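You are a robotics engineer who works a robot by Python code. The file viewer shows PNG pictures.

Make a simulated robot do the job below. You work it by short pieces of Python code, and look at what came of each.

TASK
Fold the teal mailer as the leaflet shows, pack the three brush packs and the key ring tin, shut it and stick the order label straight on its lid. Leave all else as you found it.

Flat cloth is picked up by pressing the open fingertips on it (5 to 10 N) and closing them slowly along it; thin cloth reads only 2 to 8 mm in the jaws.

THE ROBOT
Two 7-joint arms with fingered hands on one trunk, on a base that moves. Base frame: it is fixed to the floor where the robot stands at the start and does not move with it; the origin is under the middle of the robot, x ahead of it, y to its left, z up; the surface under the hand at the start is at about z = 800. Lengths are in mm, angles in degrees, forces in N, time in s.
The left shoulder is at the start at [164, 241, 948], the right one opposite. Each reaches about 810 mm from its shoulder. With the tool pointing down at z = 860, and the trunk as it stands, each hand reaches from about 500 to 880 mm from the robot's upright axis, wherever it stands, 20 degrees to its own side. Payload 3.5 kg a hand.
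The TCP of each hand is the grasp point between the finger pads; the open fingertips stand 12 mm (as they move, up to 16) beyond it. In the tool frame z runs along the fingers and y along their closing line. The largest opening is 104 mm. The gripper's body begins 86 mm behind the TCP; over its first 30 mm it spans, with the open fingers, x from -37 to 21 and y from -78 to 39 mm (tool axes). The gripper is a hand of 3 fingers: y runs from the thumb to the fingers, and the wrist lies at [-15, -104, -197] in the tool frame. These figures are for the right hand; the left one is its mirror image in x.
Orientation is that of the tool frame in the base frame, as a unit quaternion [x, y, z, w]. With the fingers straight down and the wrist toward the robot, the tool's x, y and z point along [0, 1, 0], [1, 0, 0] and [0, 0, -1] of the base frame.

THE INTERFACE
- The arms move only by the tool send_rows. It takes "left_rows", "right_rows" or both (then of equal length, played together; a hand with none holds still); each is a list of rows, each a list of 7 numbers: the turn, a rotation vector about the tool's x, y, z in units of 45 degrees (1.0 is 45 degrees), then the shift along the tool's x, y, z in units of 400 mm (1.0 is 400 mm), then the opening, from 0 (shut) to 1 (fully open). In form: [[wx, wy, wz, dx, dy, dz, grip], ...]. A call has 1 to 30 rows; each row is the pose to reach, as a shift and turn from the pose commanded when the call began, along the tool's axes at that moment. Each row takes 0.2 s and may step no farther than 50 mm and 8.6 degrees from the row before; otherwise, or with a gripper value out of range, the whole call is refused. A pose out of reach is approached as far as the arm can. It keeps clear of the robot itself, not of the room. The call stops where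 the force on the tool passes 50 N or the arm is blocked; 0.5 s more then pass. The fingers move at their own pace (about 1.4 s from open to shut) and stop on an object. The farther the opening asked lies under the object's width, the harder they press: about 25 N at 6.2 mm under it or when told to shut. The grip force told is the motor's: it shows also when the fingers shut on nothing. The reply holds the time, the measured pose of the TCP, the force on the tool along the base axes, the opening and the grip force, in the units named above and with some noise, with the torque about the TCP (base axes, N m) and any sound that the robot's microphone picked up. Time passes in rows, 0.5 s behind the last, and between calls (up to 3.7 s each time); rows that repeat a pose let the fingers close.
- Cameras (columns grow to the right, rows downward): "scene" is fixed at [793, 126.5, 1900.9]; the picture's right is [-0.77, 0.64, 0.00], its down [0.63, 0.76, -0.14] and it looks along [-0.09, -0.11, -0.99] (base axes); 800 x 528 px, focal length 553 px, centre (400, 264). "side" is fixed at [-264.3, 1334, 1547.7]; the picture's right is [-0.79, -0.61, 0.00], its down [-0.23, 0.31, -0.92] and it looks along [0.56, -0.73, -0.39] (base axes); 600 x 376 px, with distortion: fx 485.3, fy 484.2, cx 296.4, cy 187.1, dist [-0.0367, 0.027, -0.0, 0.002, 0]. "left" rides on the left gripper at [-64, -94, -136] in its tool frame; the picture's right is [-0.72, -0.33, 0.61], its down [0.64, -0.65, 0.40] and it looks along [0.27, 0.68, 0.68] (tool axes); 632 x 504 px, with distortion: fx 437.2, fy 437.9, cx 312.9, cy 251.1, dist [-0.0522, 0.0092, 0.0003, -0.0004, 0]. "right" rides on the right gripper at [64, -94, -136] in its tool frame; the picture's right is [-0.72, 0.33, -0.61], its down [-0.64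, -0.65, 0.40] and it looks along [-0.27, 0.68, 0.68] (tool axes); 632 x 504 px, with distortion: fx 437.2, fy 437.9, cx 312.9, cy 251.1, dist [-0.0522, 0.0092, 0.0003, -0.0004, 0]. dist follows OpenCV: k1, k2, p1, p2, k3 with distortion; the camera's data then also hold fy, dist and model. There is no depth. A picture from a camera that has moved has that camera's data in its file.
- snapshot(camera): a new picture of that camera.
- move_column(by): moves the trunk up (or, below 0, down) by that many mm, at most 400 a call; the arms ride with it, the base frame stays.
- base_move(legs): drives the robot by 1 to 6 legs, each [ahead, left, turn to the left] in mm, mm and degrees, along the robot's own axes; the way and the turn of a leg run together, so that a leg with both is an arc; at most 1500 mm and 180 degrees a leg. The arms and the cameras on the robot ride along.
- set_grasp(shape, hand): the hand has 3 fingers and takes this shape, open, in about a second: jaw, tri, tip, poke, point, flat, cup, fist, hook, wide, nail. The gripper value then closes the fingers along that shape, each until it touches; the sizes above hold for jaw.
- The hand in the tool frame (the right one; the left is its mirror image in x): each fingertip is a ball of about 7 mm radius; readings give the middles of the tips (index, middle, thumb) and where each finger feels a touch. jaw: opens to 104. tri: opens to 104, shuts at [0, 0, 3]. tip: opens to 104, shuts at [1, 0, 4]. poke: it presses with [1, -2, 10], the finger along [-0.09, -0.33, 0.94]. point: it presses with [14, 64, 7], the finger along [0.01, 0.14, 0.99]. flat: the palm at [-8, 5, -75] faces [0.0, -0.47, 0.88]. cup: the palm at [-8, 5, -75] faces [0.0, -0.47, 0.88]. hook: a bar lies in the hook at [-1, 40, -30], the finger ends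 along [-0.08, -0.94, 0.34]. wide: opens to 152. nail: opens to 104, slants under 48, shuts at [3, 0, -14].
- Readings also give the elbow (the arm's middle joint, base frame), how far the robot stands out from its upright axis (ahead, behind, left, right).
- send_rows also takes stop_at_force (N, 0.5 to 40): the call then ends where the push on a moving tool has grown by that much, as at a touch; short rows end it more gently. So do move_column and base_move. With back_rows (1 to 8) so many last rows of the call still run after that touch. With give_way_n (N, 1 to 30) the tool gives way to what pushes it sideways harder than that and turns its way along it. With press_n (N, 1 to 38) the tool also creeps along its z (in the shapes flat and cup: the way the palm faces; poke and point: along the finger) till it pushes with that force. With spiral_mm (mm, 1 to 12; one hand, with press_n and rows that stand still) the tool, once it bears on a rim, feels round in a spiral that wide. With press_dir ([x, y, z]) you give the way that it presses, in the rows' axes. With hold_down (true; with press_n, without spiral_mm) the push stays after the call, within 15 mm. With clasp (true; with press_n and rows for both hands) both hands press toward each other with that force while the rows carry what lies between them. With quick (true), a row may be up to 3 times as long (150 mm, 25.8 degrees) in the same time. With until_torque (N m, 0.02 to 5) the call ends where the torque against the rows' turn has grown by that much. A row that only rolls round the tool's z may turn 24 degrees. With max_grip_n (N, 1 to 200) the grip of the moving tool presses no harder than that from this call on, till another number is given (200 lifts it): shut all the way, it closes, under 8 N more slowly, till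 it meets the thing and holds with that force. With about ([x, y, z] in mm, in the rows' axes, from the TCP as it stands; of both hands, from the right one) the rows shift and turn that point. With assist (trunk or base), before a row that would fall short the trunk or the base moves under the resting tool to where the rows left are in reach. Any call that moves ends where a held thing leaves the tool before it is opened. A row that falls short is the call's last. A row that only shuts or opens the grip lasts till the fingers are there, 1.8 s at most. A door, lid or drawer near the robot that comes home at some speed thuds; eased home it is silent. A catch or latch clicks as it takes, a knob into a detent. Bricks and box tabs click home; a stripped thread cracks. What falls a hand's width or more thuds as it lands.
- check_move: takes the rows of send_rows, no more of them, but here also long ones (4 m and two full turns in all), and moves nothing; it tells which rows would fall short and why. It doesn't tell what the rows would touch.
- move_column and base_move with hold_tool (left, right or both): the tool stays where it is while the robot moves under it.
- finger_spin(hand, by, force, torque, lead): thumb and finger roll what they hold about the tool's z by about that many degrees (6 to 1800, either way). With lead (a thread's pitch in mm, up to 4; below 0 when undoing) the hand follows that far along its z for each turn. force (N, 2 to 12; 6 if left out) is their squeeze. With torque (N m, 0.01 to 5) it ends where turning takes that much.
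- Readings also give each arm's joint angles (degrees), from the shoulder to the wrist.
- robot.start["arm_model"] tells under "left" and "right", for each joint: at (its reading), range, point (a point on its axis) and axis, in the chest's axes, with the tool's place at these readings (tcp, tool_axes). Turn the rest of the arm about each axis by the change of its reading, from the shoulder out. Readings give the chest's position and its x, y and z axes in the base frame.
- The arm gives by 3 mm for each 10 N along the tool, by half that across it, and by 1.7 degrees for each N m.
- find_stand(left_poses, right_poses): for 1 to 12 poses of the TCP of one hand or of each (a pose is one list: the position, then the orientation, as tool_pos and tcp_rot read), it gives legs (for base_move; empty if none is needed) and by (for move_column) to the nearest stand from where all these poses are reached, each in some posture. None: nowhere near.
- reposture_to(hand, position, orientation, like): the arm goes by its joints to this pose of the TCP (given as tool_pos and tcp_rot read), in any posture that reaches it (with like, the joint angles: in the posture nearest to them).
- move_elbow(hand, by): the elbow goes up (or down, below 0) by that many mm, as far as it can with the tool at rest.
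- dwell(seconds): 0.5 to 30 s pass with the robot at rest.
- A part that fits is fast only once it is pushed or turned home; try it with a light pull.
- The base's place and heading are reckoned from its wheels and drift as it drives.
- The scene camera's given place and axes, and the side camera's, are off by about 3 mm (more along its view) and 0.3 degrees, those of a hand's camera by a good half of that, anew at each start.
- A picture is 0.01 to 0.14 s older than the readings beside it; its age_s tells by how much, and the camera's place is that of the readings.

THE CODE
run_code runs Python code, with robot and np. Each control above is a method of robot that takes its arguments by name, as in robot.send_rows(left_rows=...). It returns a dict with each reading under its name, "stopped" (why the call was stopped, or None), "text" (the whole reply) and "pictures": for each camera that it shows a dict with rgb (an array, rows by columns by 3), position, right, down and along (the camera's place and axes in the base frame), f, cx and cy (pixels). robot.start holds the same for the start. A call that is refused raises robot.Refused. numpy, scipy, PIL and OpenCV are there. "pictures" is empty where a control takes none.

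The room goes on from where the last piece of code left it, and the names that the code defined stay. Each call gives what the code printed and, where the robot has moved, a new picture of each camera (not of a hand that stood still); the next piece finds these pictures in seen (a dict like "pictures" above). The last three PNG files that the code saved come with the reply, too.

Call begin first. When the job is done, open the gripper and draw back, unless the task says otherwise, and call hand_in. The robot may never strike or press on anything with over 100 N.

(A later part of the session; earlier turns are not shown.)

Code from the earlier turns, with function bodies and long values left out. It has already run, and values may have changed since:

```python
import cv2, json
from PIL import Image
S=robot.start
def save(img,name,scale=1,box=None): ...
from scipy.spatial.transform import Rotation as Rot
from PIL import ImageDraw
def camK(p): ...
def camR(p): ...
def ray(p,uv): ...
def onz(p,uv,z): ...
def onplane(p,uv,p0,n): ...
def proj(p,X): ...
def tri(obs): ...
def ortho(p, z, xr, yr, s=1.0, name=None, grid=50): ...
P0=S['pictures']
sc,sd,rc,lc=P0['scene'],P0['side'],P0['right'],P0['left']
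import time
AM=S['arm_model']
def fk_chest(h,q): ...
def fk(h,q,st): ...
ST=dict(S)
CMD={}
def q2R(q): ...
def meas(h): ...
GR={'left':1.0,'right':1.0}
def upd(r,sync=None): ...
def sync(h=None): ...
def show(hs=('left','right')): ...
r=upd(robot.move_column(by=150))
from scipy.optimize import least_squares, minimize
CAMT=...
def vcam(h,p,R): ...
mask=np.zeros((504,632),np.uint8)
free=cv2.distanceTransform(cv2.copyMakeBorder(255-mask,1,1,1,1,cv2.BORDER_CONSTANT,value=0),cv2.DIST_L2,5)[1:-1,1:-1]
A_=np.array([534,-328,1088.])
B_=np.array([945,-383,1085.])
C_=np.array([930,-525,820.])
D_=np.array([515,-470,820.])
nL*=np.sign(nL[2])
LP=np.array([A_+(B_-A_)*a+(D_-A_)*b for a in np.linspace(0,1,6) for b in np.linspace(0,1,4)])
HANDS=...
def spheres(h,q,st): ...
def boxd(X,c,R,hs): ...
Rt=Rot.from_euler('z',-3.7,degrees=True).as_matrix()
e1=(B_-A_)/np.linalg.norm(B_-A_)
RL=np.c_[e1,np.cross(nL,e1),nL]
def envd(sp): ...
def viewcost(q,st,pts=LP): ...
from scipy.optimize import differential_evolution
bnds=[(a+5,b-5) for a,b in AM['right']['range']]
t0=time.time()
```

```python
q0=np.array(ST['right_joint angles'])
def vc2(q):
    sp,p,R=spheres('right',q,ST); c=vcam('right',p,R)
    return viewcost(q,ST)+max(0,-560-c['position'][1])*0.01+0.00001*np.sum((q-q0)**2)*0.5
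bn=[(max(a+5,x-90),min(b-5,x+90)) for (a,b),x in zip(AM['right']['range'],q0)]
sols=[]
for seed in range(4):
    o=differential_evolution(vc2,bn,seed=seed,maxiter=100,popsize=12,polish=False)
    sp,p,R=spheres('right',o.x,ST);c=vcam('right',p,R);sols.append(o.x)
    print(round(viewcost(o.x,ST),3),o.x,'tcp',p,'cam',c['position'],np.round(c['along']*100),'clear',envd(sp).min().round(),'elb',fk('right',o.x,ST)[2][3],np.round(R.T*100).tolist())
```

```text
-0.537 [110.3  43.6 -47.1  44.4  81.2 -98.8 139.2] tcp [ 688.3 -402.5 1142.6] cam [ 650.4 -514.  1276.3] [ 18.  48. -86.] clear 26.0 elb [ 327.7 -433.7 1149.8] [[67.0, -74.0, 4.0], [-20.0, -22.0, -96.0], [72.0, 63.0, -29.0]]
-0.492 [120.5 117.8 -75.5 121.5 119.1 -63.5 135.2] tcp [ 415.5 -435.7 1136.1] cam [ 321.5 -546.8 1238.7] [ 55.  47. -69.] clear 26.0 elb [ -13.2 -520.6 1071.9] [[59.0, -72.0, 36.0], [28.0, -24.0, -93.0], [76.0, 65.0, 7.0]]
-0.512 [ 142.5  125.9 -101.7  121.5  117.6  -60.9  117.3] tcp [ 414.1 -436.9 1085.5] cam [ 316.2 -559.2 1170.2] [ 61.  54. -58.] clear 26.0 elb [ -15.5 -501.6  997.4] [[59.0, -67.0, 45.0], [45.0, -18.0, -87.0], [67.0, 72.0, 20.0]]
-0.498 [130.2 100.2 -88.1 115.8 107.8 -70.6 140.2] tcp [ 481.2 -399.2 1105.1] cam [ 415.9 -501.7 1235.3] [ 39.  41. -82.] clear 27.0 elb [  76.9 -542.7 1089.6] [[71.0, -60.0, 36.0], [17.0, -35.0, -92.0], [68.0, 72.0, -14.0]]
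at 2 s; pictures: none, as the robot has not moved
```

```python
from scipy.spatial.transform import Slerp
def orth(R):
    u,s,vt=np.linalg.svd(R); return u@vt
def row(h,p,R,g,base=None):
    p0,R0=base if base is not None else CMD[h]
    w=Rot.from_matrix(R0.T@R).as_rotvec(degrees=True)/45
    d=R0.T@(np.array(p,float)-p0)/400
    return [*map(float,w),*map(float,d),float(np.clip(g,0,1))]
def interp(a,b,n):
    rv=Rot.from_matrix(a[1].T@b[1]).as_rotvec()
    return [(a[0]+(np.array(b[0],float)-a[0])*t,a[1]@Rot.from_rotvec(rv*t).as_matrix()) for t in np.arange(1,n+1)/n]
def nsteps(a,b,step,astep):
    return max(1,int(np.ceil(np.linalg.norm(np.array(b[0],float)-a[0])/step-1e-6)),int(np.ceil(np.degrees(Rot.from_matrix(a[1].T@b[1]).magnitude())/astep-1e-6)))
def path(h,wps,step=30,astep=7):
    cur=CMD[h];out=[]
    for w in wps:
        w=(np.array(w[0],float),cur[1] if w[1] is None else w[1])
        out+=interp(cur,w,nsteps(cur,w,step,astep));cur=w
    return out
def ik(h,p,R,q,st=None,it=30):
    st=st or ST; q=np.array(q,float); rg=np.array(AM[h]['range'])
    def f(x):
        pp,RR,_=fk(h,x,st)
        return np.r_[pp-p,200*Rot.from_matrix(RR@R.T).as_rotvec(),0.02*(x-q)]
    o=least_squares(f,np.clip(q,rg[:,0]+.01,rg[:,1]-.01),bounds=(rg[:,0],rg[:,1]),max_nfev=it)
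    return o.x,np.linalg.norm(o.fun[:6])
def simpath(h,poses,verbose=True):
    q=ST[h+'_joint angles'];w=[]
    for p,R in poses:
        q,e=ik(h,p,R,q); d=envd(spheres(h,q,ST)[0]); w.append((round(e),round(d.min()),int(d.argmin())))
    if verbose: print(w,q)
    return q
def chk(h,poses):
    idx=np.unique(np.linspace(0,len(poses)-1,min(30,len(poses))).round().astype(int))
    r=robot.check_move(**{h+'_rows':[row(h,*poses[i],GR[h]) for i in idx]}); return r['text']
LOG=[]
def play(L=None,Rr=None,gl=None,gr=None,quiet=False,**kw):
    P={'left':L,'right':Rr};G={'left':gl,'right':gr}
    P={h:list(v) for h,v in P.items() if v is not None}
    n=max(len(v) for v in P.values())
    for h in P:
        P[h]+= [P[h][-1]]*(n-len(P[h]))
        g=G[h]
        if g is None: g=GR[h]
        G[h]=list(g)+[g[-1]]*(n-len(g)) if np.ndim(g) else [g]*n
    for i in range(0,n,30):
        a={h+'_rows':[row(h,*P[h][j],G[h][j]) for j in range(i,min(n,i+30))] for h in P}
        r=upd(robot.send_rows(**a,**kw)); LOG.append(r['text']); j=min(n,i+30)-1
        special=any(k in kw for k in('press_n','give_way_n'))
        for h in P:
            GR[h]=G[h][j]
            if r['stopped'] or special: sync(h)
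            else:
                CMD[h]=P[h][j]
        extra={k:v for k,v in r.items() if k not in S and k not in('stopped',)}
        if extra and not quiet: print('  extra:',extra)
        if r['stopped']:
            if not quiet: print('  STOPPED:',r['stopped'])
            break
        bad=False
        for h in P:
            e=np.linalg.norm(meas(h)[0]-P[h][j][0]);ea=np.degrees(Rot.from_matrix(meas(h)[1].T@P[h][j][1]).magnitude())
            if (e>4 or ea>3) and not special: print('  off',h,round(e,1),round(ea,1)); bad=e>15 or ea>8
        if bad: break
    return r
def go(h,p=None,R=None,g=None,step=30,astep=7,**kw):
    ps=path(h,[(CMD[h][0] if p is None else p,R)],step,astep)
    return play(**{('L' if h=='left' else 'Rr'):ps,('gl' if h=='left' else 'gr'):g},**kw)
def run(h,ps,g=None,**kw):
    return play(**{('L' if h=='left' else 'Rr'):ps,('gl' if h=='left' else 'gr'):g},**kw)
_,pv,Rv=spheres('right',sols[0],ST)
Rv=orth(Rv)
ps=path('right',[((560,-300,1230),None),((600,-330,1230),Rv)])
simpath('right',ps); print(chk('right',ps))
ps=path('right',[((600,-300,1230),Rv),((670,-395,1190),Rv)])
simpath('right',ps); print(chk('right',ps))
```

```text
[(0, 76, 14), (0, 79, 14), (0, 84, 14), (0, 89, 16), (0, 90, 16), (0, 90, 16), (0, 90, 17), (0, 88, 17), (0, 86, 17), (0, 84, 17), (0, 80, 18), (0, 76, 18), (0, 73, 18), (0, 69, 18), (0, 65, 18), (0, 62, 18), (0, 58, 18), (0, 54, 18), (0, 51, 18), (0, 48, 18), (0, 45, 18), (0, 42, 18), (0, 40, 18), (0, 38, 18), (0, 36, 18)] [ 115.9   49.9  -46.8   73.1   91.5 -108.1  166. ]
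every row is in reach
right fingertips at the last pose, as now bent (base frame): [[594.0, -346.0, 1174.0], [583.0, -332.0, 1172.0], [612.0, -316.0, 1286.0]]
[(0, 74, 14), (0, 74, 14), (0, 74, 14), (0, 74, 14), (0, 74, 14), (0, 74, 14), (0, 71, 1), (0, 69, 1), (0, 66, 1), (0, 64, 1), (0, 63, 1), (0, 61, 1), (0, 61, 1), (0, 60, 1), (0, 58, 18), (0, 56, 18), (0, 54, 18), (0, 52, 18), (0, 51, 18), (0, 50, 18), (0, 49, 18), (0, 42, 18), (0, 37, 18), (0, 32, 18), (0, 31, 18), (0, 32, 18)] [ 118.2   43.5  -52.6   43.8   84.7 -102.2  142. ]
every row is in reach
right fingertips at the last pose, as now bent (base frame): [[664.0, -410.0, 1133.0], [653.0, -397.0, 1132.0], [682.0, -381.0, 1245.0]]
at 2 s; pictures: scene, side
```

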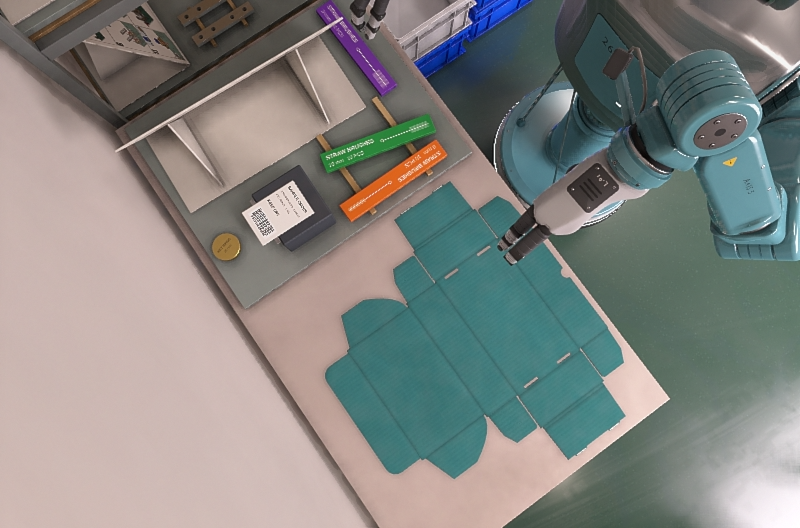

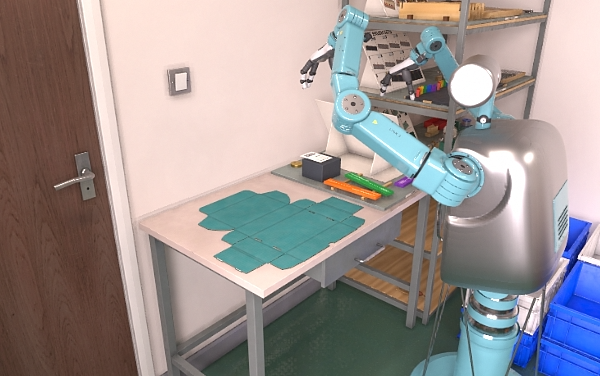

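```python
def clear(h): 
    d=envd(spheres(h,ST[h+'_joint angles'],ST)[0]); return round(d.min()),int(d.argmin())
ps=path('right',[((660,-230,1220),Rv)])
for i in range(0,len(ps),5):
    r=run('right',ps[i:i+5]); show('right'); print(clear('right'))
    if r['stopped'] or clear('right')[0]<30: break
```

```text
extra: {"right joints allow a turn about the tool's z of": [70.0, -130.0]}
right p [531.7, -240.8, 1188.8] F [0.5, 0.2, -0.4] w 103.6 gF 0.1 q [130, 47, -72, 91, 90, -105, 78] elb [292, -443, 1214]
(83, 14)
  extra: {"right joints allow a turn about the tool's z of": [50.0, -170.0]}
right p [571.9, -236.3, 1198.9] F [0.8, -0.1, -1.0] w 103.6 gF 0.2 q [128, 44, -70, 79, 92, -105, 104] elb [306, -432, 1212]
(76, 1)
  extra: {"right joints allow a turn about the tool's z of": [40.0, -210.0]}
right p [611.9, -234.7, 1208.4] F [-0.3, 0.0, 0.4] w 103.6 gF 0.0 q [127, 42, -70, 72, 96, -100, 133] elb [318, -422, 1207]
(71, 3)
  extra: {"right joints allow a turn about the tool's z of": [20.0, -360.0]}
right p [650.4, -232.2, 1217.5] F [-0.6, -0.8, -1.1] w 103.6 gF 0.0 q [124, 40, -68, 68, 97, -94, 165] elb [327, -414, 1202]
(75, 3)
  extra: {"right joints allow a turn about the tool's z of": [30.0, -360.0]}
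right p [659.5, -230.8, 1220.2] F [0.8, -0.1, -0.3] w 103.6 gF 0.2 q [124, 39, -68, 66, 97, -93, 171] elb [329, -407, 1201]
(79, 3)
at 9 s; pictures: scene, right, side
```

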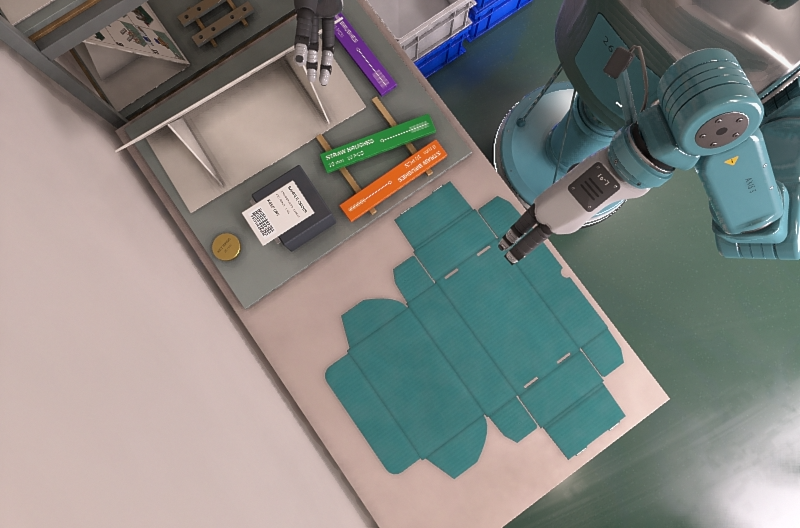

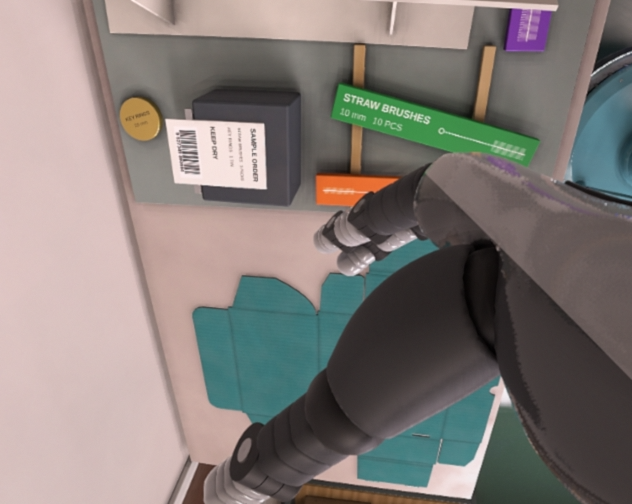

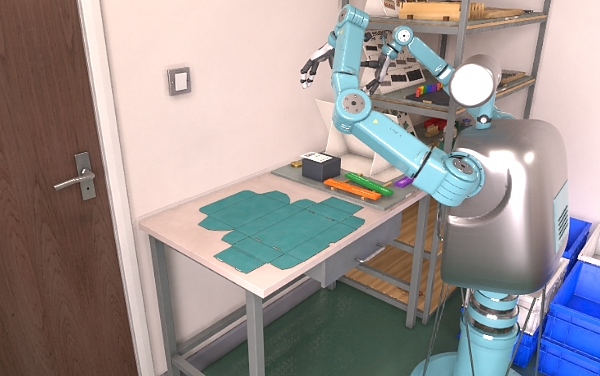

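```python
PIC1=seen['right']
ps=path('right',[((690,-330,1200),Rv),((690,-390,1175),Rv)],step=20)
for i in range(0,len(ps),2):
    r=run('right',ps[i:i+2],quiet=True); show('right'); print(clear('right'))
    if r['stopped'] or clear('right')[0]<25: break
```

```text
right p [668.4, -264.3, 1214.1] F [-0.5, 0.7, -0.5] w 103.6 gF 0.0 q [123, 40, -67, 62, 97, -94, 165] elb [329, -415, 1197]
(58, 3)
right p [678.3, -295.6, 1207.0] F [0.2, -0.1, -0.1] w 103.6 gF 0.0 q [121, 41, -67, 57, 96, -94, 158] elb [322, -418, 1200]
(44, 3)
right p [689.2, -330.4, 1200.7] F [0.7, -0.6, 0.2] w 103.6 gF 0.1 q [121, 40, -66, 48, 94, -95, 150] elb [329, -415, 1200]
(40, 0)
right p [688.9, -360.8, 1186.7] F [-0.4, -0.4, -0.4] w 103.6 gF 0.1 q [120, 42, -66, 44, 94, -95, 145] elb [325, -423, 1195]
(28, 1)
right p [689.5, -391.0, 1173.9] F [-0.8, -0.3, 0.7] w 103.6 gF 0.1 q [120, 42, -65, 39, 93, -95, 139] elb [323, -423, 1189]
(37, 1)
at 14 s; pictures: scene, right, side
```

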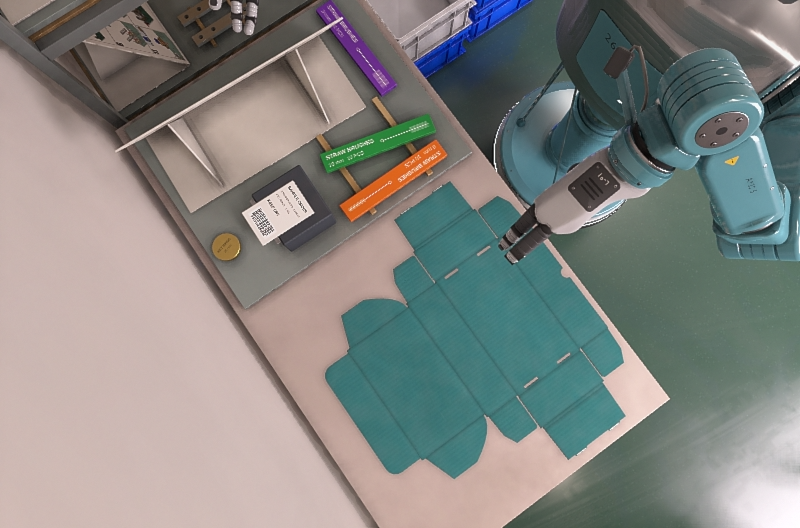

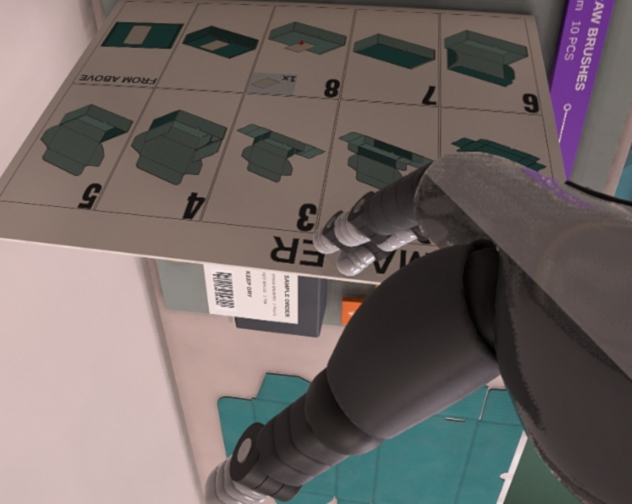

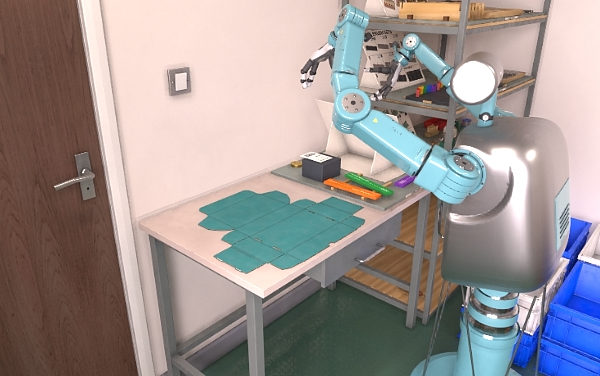

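```python
def snap(cam,n=1):
    ims=[]
    for i in range(n):
        r=robot.snapshot(camera=cam); p=r['pictures'][cam]; ims.append(p['rgb'].astype(np.float32))
    upd(r)
    p=dict(p); p['rgb']=np.mean(ims,0).round().astype(np.uint8); return p
def planeview(p,o,ex,ey,W,H,s):
    jj,ii=np.meshgrid(np.arange(int(W*s)),np.arange(int(H*s)))
    X=o+jj[...,None]/s*ex+ii[...,None]/s*ey
    uv=proj(p,X.reshape(-1,3)).reshape(*jj.shape,2).astype(np.float32)
    return cv2.remap(p['rgb'],uv[...,0],uv[...,1],cv2.INTER_CUBIC)
def gain(img,g): return np.clip((img/255.)**0.75*g*255,0,255).astype(np.uint8)
LF1=snap('right',4)
ey=-np.cross(nL,e1); ey*=-np.sign(ey[2])
img=planeview(LF1,A_-15*e1-15*ey,e1,ey,450,340,3.4)
save(gain(img,1.5),'a.png')
```

```text
at 14 s; pictures: a.png
```

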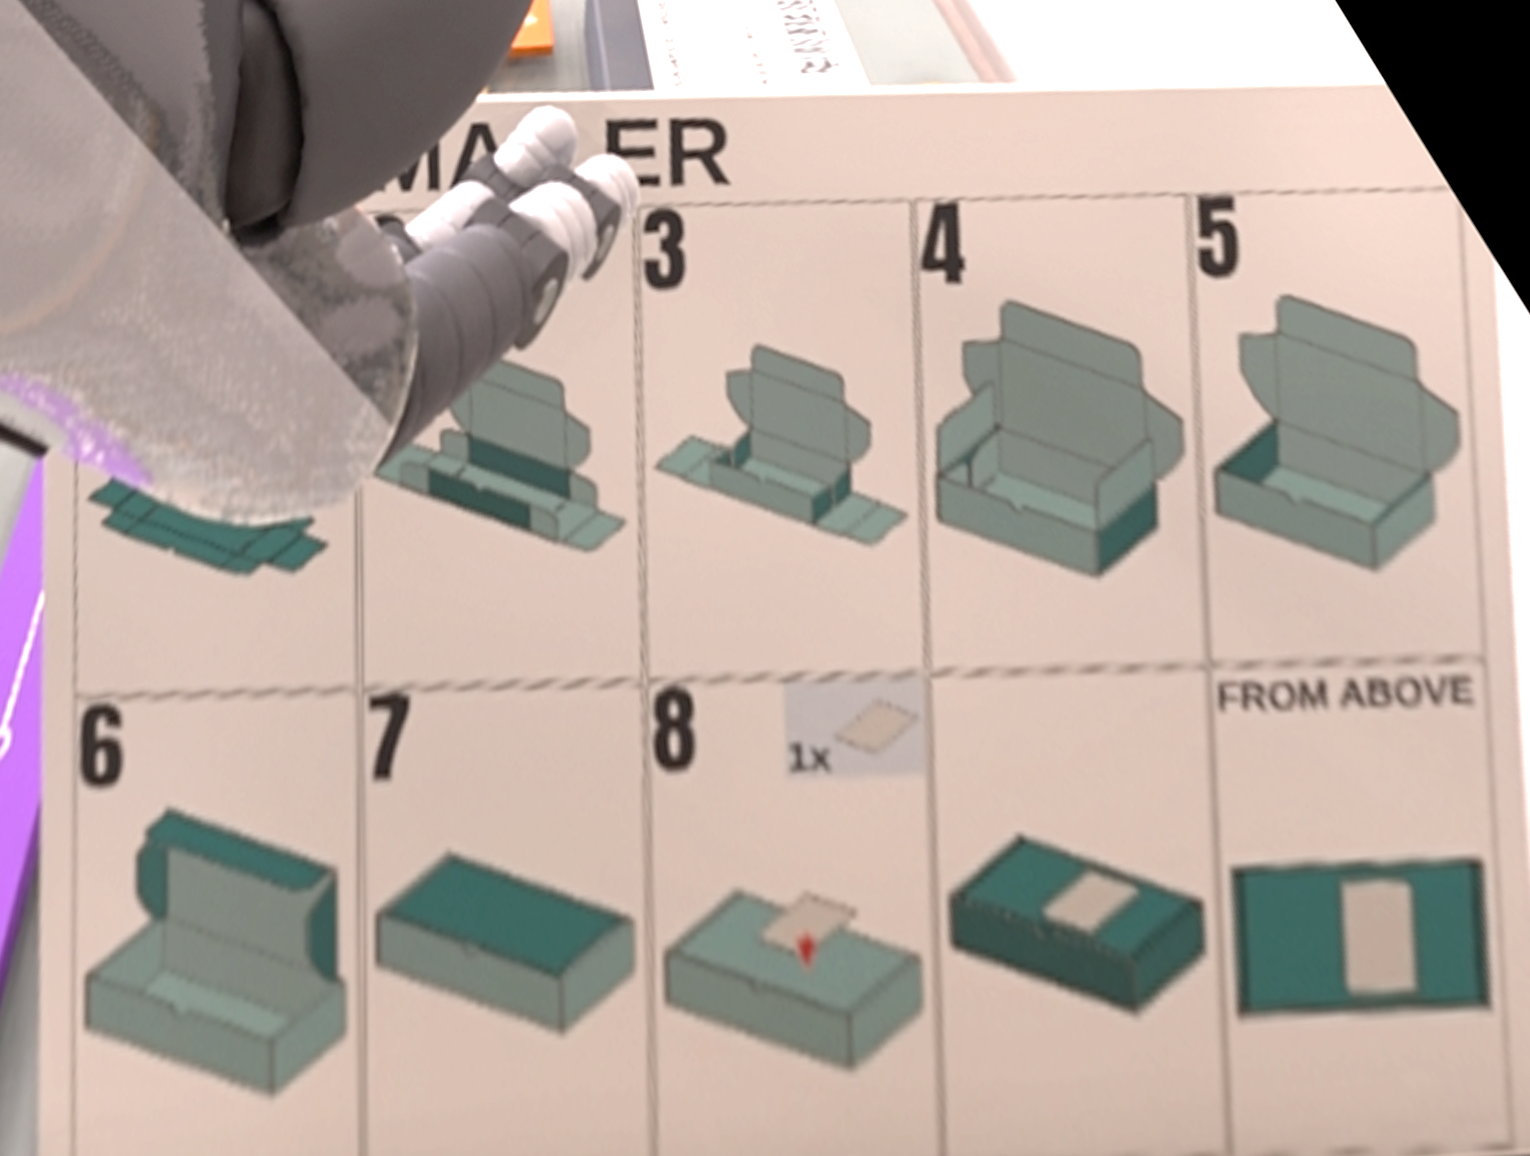

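```python
img=planeview(LF1,A_+170*e1+185*ey,e1,ey,260,135,5.5)
save(gain(img,1.5),'a.png')
Rdown=np.array([[0,1,0],[1,0,0],[0,0,-1.]])
ps=path('right',[((690,-380,1205),Rv),((685,-310,1215),Rv),((660,-230,1220),Rv)],step=25)
r=run('right',ps,quiet=True); show('right')
def Rz(a): return Rot.from_euler('z',a,degrees=True).as_matrix()
def Ry(a): return Rot.from_euler('y',a,degrees=True).as_matrix()
def Rx(a): return Rot.from_euler('x',a,degrees=True).as_matrix()
ps=path('right',[((560,-130,1130),Ry(-15)@Rdown)])
for i in range(0,len(ps),7):
    r=run('right',ps[i:i+7],quiet=True); show('right'); print(clear('right'))
    if r['stopped'] or clear('right')[0]<30: break
```

```text
right p [659.6, -230.8, 1219.5] F [0.0, -0.1, -0.2] w 103.6 gF 0.1 q [120, 39, -65, 68, 95, -93, 171] elb [330, -411, 1202]
right p [627.2, -198.3, 1192.7] F [0.3, -0.2, 0.2] w 103.6 gF 0.1 q [121, 39, -69, 78, 86, -97, 136] elb [329, -407, 1205]
(81, 3)
right p [595.8, -167.4, 1162.4] F [0.1, 0.6, 0.8] w 103.6 gF 0.0 q [122, 38, -74, 93, 77, -96, 105] elb [328, -404, 1212]
(99, 14)
right p [563.7, -135.5, 1134.5] F [0.1, -0.8, -0.1] w 103.6 gF 0.1 q [123, 38, -79, 109, 66, -91, 76] elb [332, -401, 1213]
(102, 14)
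right p [558.0, -130.6, 1131.9] F [0.2, -0.1, 0.2] w 103.6 gF 0.0 q [123, 38, -81, 112, 64, -90, 73] elb [330, -402, 1217]
(104, 14)
at 23 s; pictures: scene, right, side, a.png
```

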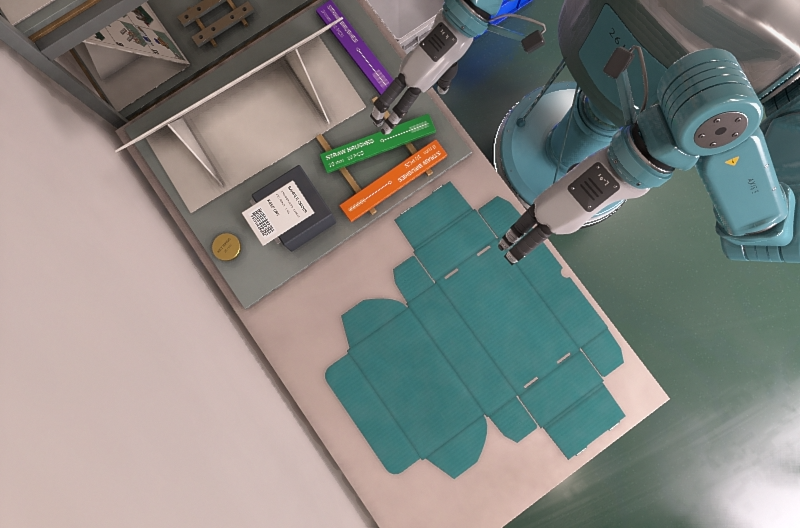

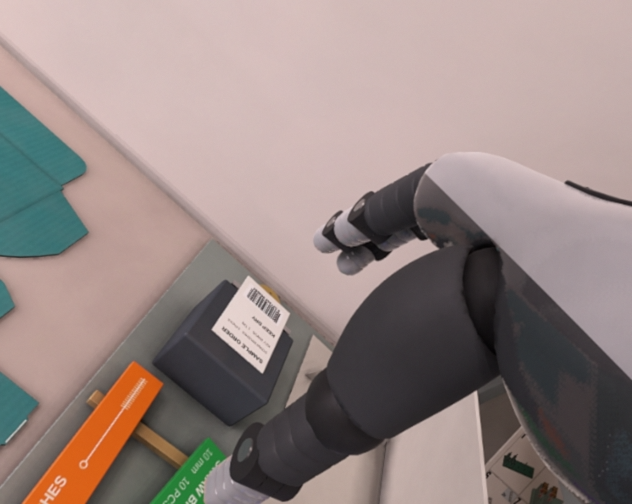

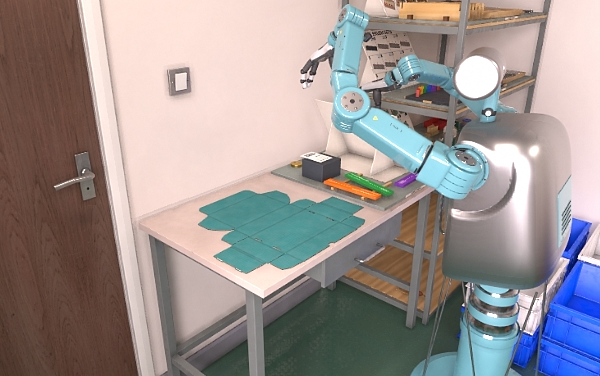

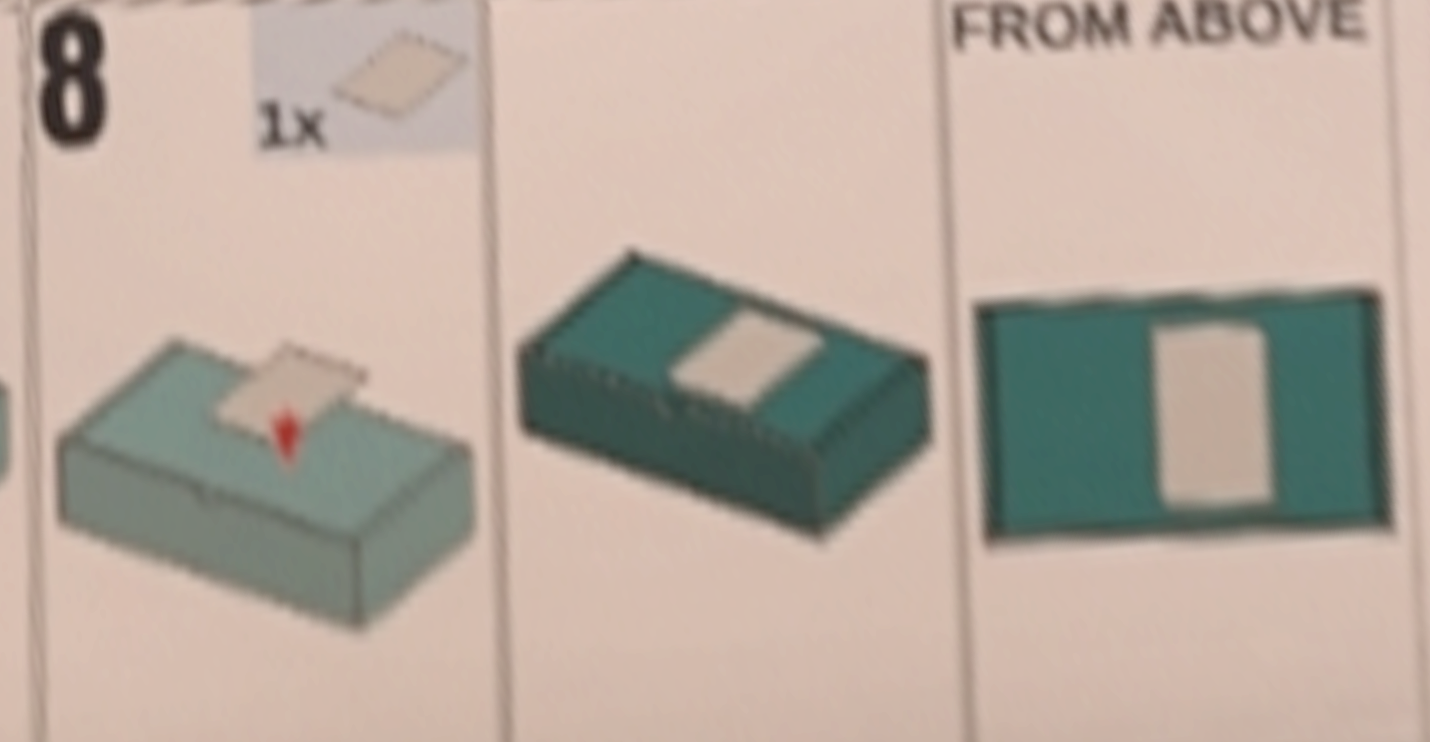

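```python
r=upd(robot.base_move(legs=[[0,255,0],[0,0,-3.8]])); sync(); print(r['text'])
```

```text
t: 25.4
left_tool_pos: [571.9, 338.3, 1258.6]
left_tcp_rot: [0.731, 0.682, 0.0, 0.0]
left_wrist_force: [-0.9, -0.1, -0.1]
left_ft_torque: [-0.02, 0.01, -0.01]
left_gripper_width: 103.5
left_grasp_force: 0.0
left_shape: jaw
left_fingertips: [[-6.5, 58.1, 3.3], [12.1, 59.6, 3.3], [0.0, -58.7, 1.7]]
left_joint angles: [124.1, 15.4, -53.5, 69.8, 63.5, -114.0, 44.2]
left_elbow: [378.7, 527.9, 1252.7]
right_tool_pos: [548.6, 88.9, 1132.4]
right_tcp_rot: [0.724, 0.678, 0.09, 0.093]
right_wrist_force: [0.5, 0.5, 0.2]
right_ft_torque: [0.01, -0.02, -0.02]
right_gripper_width: 103.6
right_grasp_force: 0.1
right_shape: jaw
right_fingertips: [[6.1, 57.9, 3.6], [-11.3, 58.9, 4.3], [0.1, -59.4, 1.9]]
right_joint angles: [122.5, 37.9, -80.5, 112.0, 64.0, -89.4, 72.2]
right_elbow: [299.0, -169.5, 1216.7]
trunk travel left (down, up): [-220.0, 534.0]
robot x, y, heading: [-1.5, 253.9, -3.7]
stands out: [642.0, 240.0, 376.0, 467.0]
chest position: [72.0, 250.9, 1127.1]
chest axes: [[0.9774, -0.0666, -0.2005], [0.0679, 0.9977, -0.0005], [0.2001, -0.0131, 0.9797]]
at 25 s; pictures: scene, right, left, side
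```

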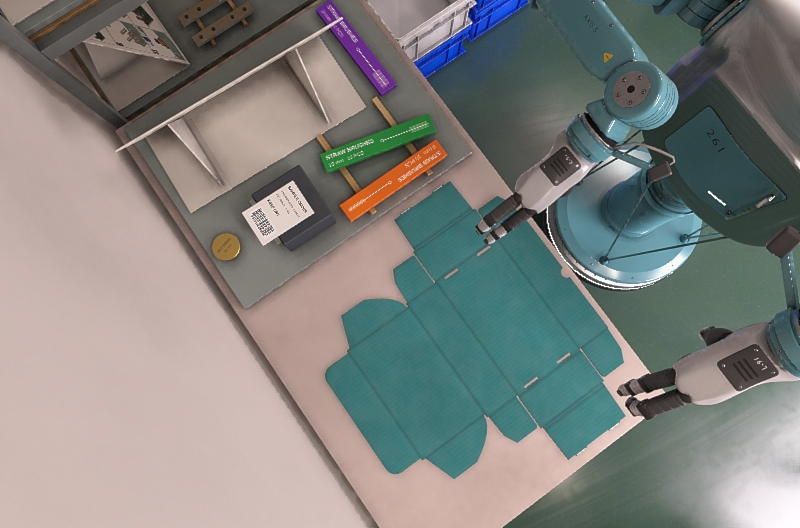

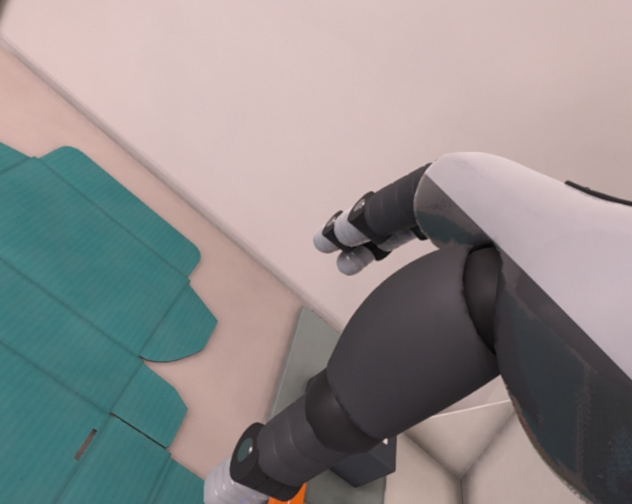

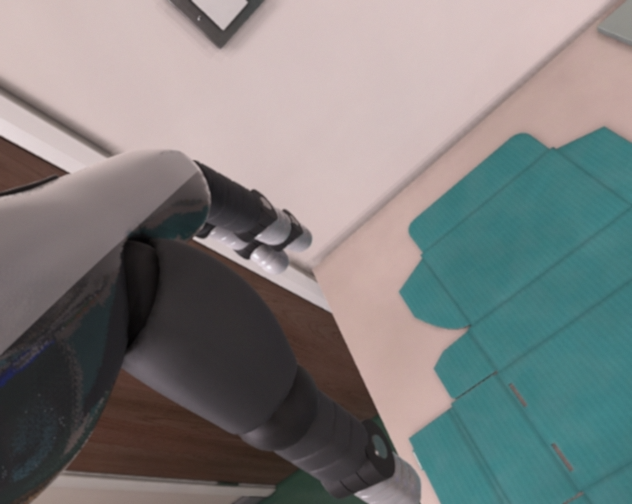

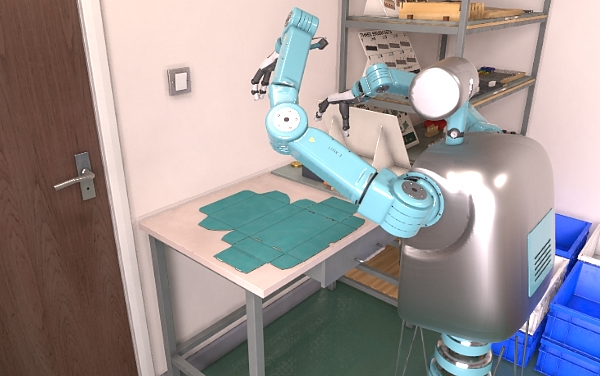

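```python
Rside=Rz(50)@np.array([[0,0,1],[0,-1,0],[1,0,0.]]).T
go('left',(540,480,1200),Rz(-4)@Ry(-10)@Rdown,quiet=True)
ps=path('right',[((720,150,1350),Rside)])
simpath('right',ps[::3])
run('right',ps,quiet=True); show()
def handview(h,c,s=2.5,x0=0):
    p,R=meas(h)
    img=planeview(c,p+R@np.array([x0,-120,-150.]),R[:,1],R[:,2],250,175,s)
    im=Image.fromarray(img);d=ImageDraw.Draw(im,'RGBA')
    for y in range(-120,131,20):
        d.line([((y+120)*s,0),((y+120)*s,175*s)],fill=(255,255,0,60));d.text(((y+120)*s+1,1),str(y),fill=(255,0,0))
    for z in range(-140,21,20):
        d.line([(0,(z+150)*s),(250*s,(z+150)*s)],fill=(255,255,0,60));d.text((1,(z+150)*s),str(z),fill=(255,0,0))
    return im
def shape(h,s):
    r=upd(robot.set_grasp(shape=s,hand=h)); GR[h]=1.0; return r
def grip(h,g,**kw): return run(h,[CMD[h]],g,quiet=True,**kw)
ims=[];TIPS={}
for s,g in (('jaw',1),('jaw',0),('nail',0.4),('nail',0),('point',1),('poke',1),('flat',1),('hook',1)):
    if ST['right_shape']!=s: shape('right',s)
    if g!=1: grip('right',g)
    im=handview('right',snap('scene')); ImageDraw.Draw(im).text((40,20),s+str(g),fill=(255,255,255)); ims.append(np.array(im))
    TIPS[s,g]=ST['right_fingertips'];print(s,g,ST['right_fingertips'],ST['right_gripper_width'])
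save(np.vstack([np.hstack(ims[0:2]),np.hstack(ims[2:4])]),'a.png')
save(np.vstack([np.hstack(ims[4:6]),np.hstack(ims[6:8])]),'b.png')
```

```text
[(0, 244, 14), (0, 238, 14), (0, 231, 14), (0, 226, 14), (0, 231, 14)] [108.7  24.8 -59.   80.8  38.  -53.4 125.9]
left p [540.5, 478.4, 1200.2] F [0.2, 0.6, 0.8] w 103.5 gF 0.1 q [126, 54, -68, 107, 78, -97, 50] elb [300, 704, 1210]
right p [720.7, 148.6, 1351.0] F [0.8, -0.7, -0.6] w 103.6 gF 0.2 q [110, 22, -58, 77, 34, -51, 132] elb [351, -100, 1175]
jaw 1 [[6.1, 57.9, 3.6], [-11.3, 58.9, 4.3], [0.1, -59.4, 1.9]] 103.6
jaw 0 [[5.7, 3.0, 3.7], [-11.1, 2.0, 4.0], [-0.5, -5.8, 3.0]] 0.0
nail 0.4 [[0.4, 26.8, -13.6], [-9.1, -4.0, -46.8], [0.9, -28.2, -14.8]] 41.3
nail 0 [[4.2, 4.6, -13.3], [-9.1, -4.0, -46.8], [2.3, -7.4, -14.5]] 0.0
point 1 [[14.2, 64.7, -1.2], [-9.4, -6.7, -54.9], [19.1, 32.7, -26.5]] 96.3
poke 1 [[2.4, 4.8, 5.4], [-8.6, -2.9, -44.2], [10.7, 0.9, -38.6]] 0.3
flat 1 [[8.2, 92.9, -20.4], [-10.0, 102.9, -15.5], [44.3, 53.6, -46.6]] 0.3
hook 1 [[8.1, 34.9, -15.4], [-11.2, 39.6, -8.4], [49.5, 49.4, -41.7]] 39.8
at 45 s; pictures: scene, right, left, side, a.png, b.png
```

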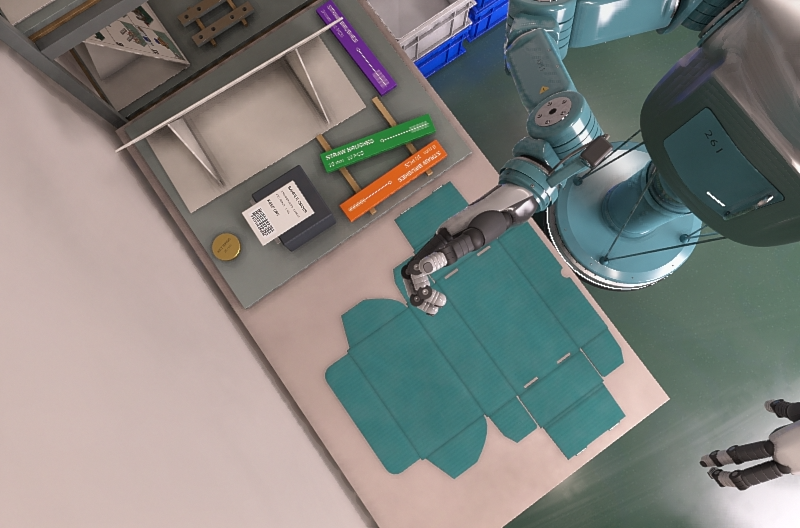

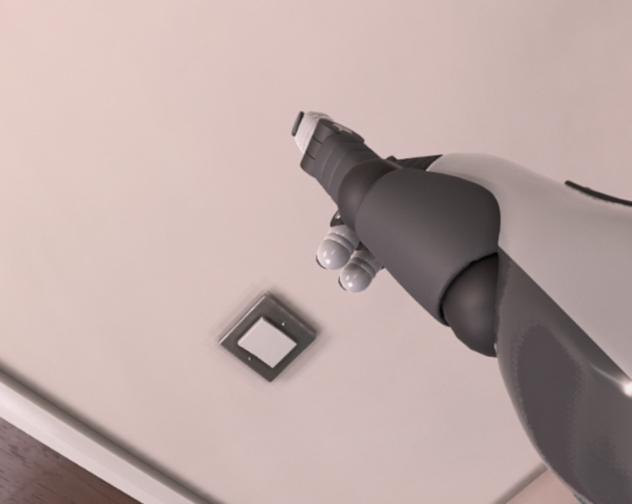

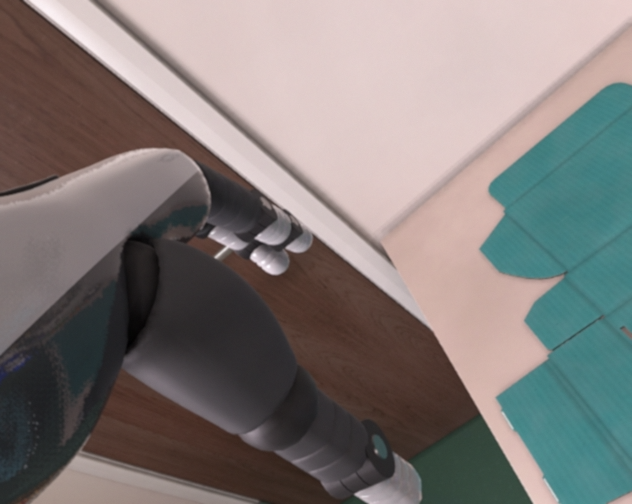

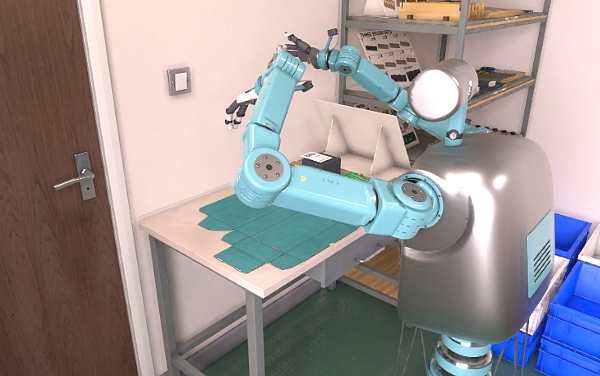

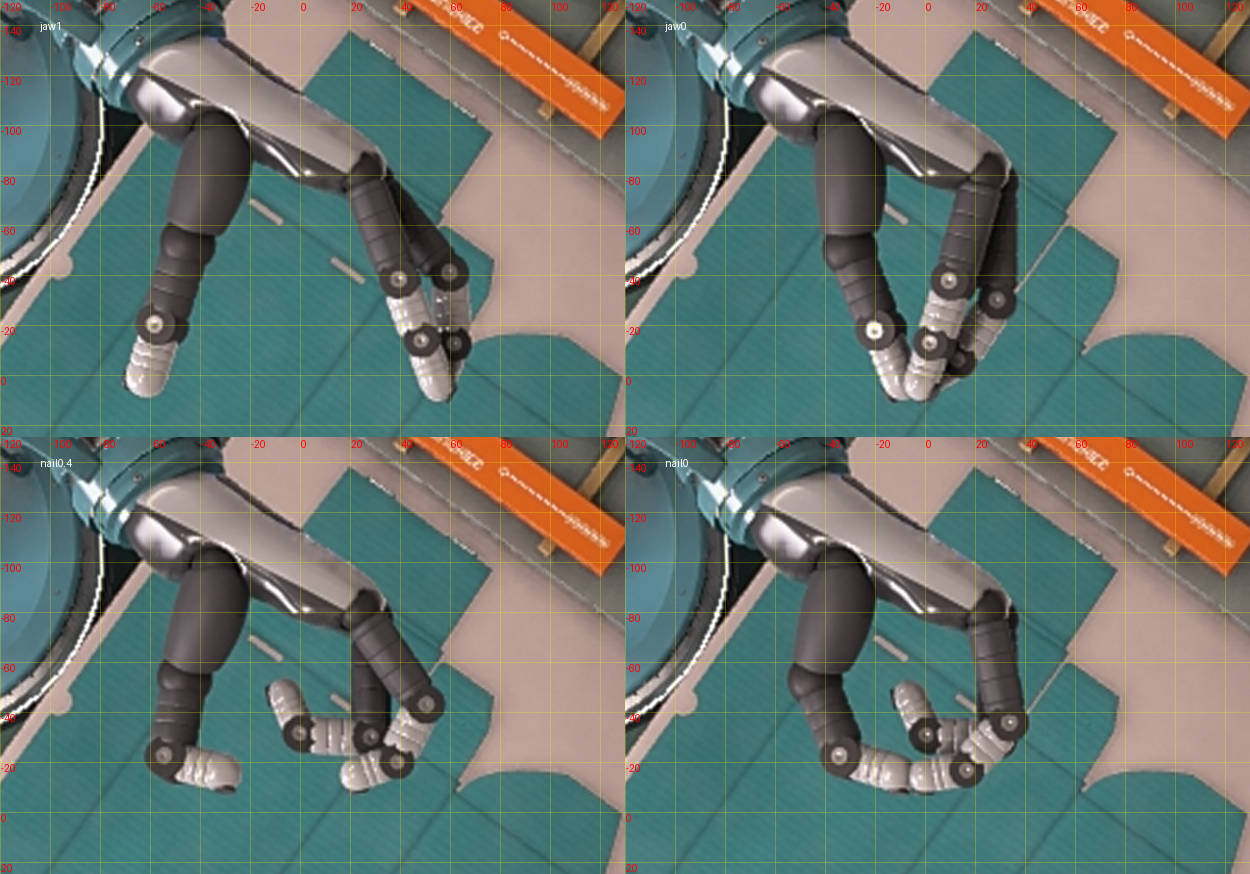

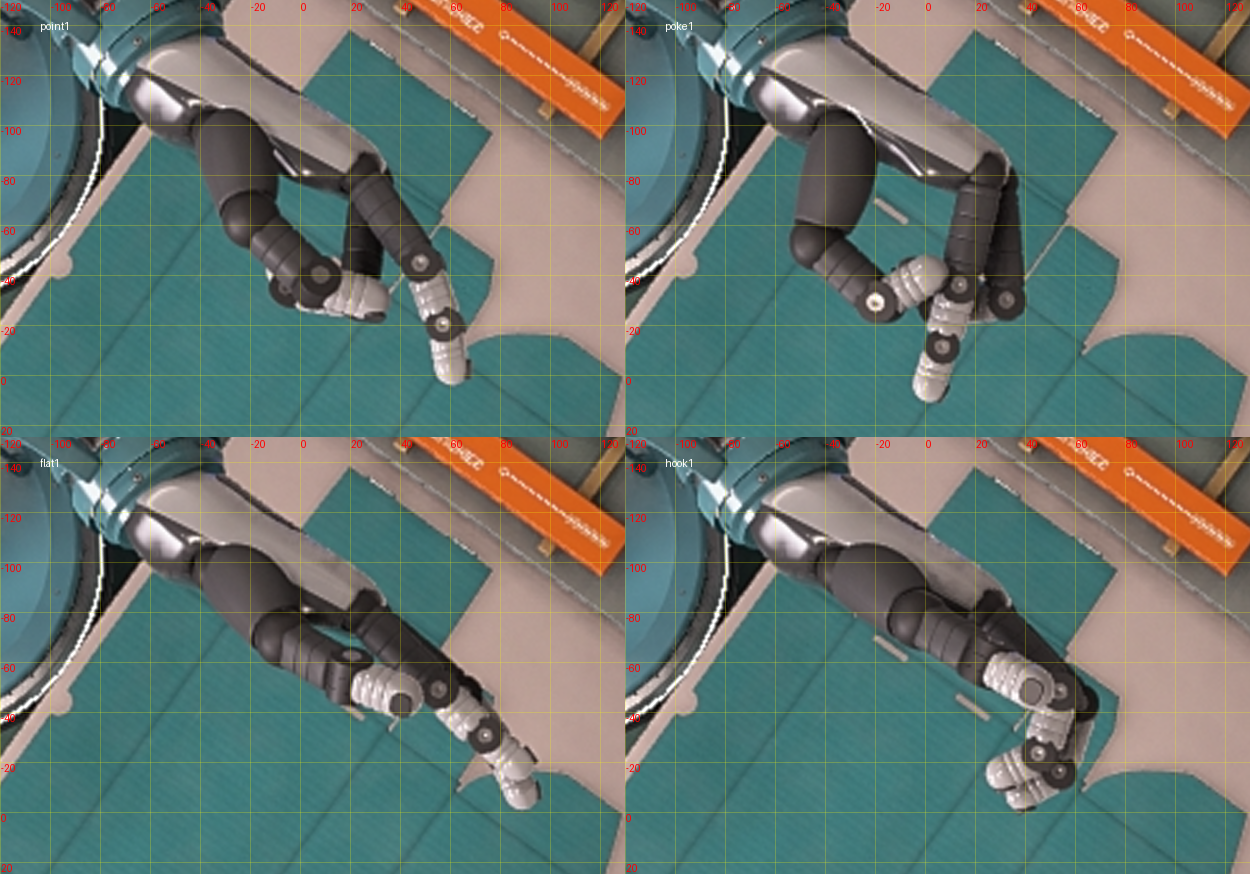

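```python
shape('right','jaw')
pr=path('right',[((560,20,1050),Rz(15)@Ry(5)@Rdown)])
pl=path('left',[((580,420,1050),Rz(-22)@Ry(5)@Rdown)])
n=max(len(pr),len(pl))
pr=interp(CMD['right'],pr[-1],n);pl=interp(CMD['left'],pl[-1],n)
play(pl,pr,quiet=True);show()
sc1=snap('scene',4);r1=snap('right',2);l1=snap('left',2)
a=ortho(r1,802,(420,980),(-100,540),1.2,'a.png');b=ortho(l1,802,(420,980),(-100,540),1.2,'b.png')
```

```text
left p [580.6, 419.0, 1049.7] F [-0.2, -0.2, 0.0] w 103.5 gF 0.2 q [108, 46, -73, 99, 79, -84, 34] elb [344, 673, 1154]
right p [559.3, 18.7, 1048.8] F [-0.4, 1.0, 0.0] w 100.3 gF 0.0 q [110, 46, -77, 97, 81, -82, 33] elb [292, -202, 1159]
at 49 s; pictures: scene, right, left, side, a.png, b.png
```

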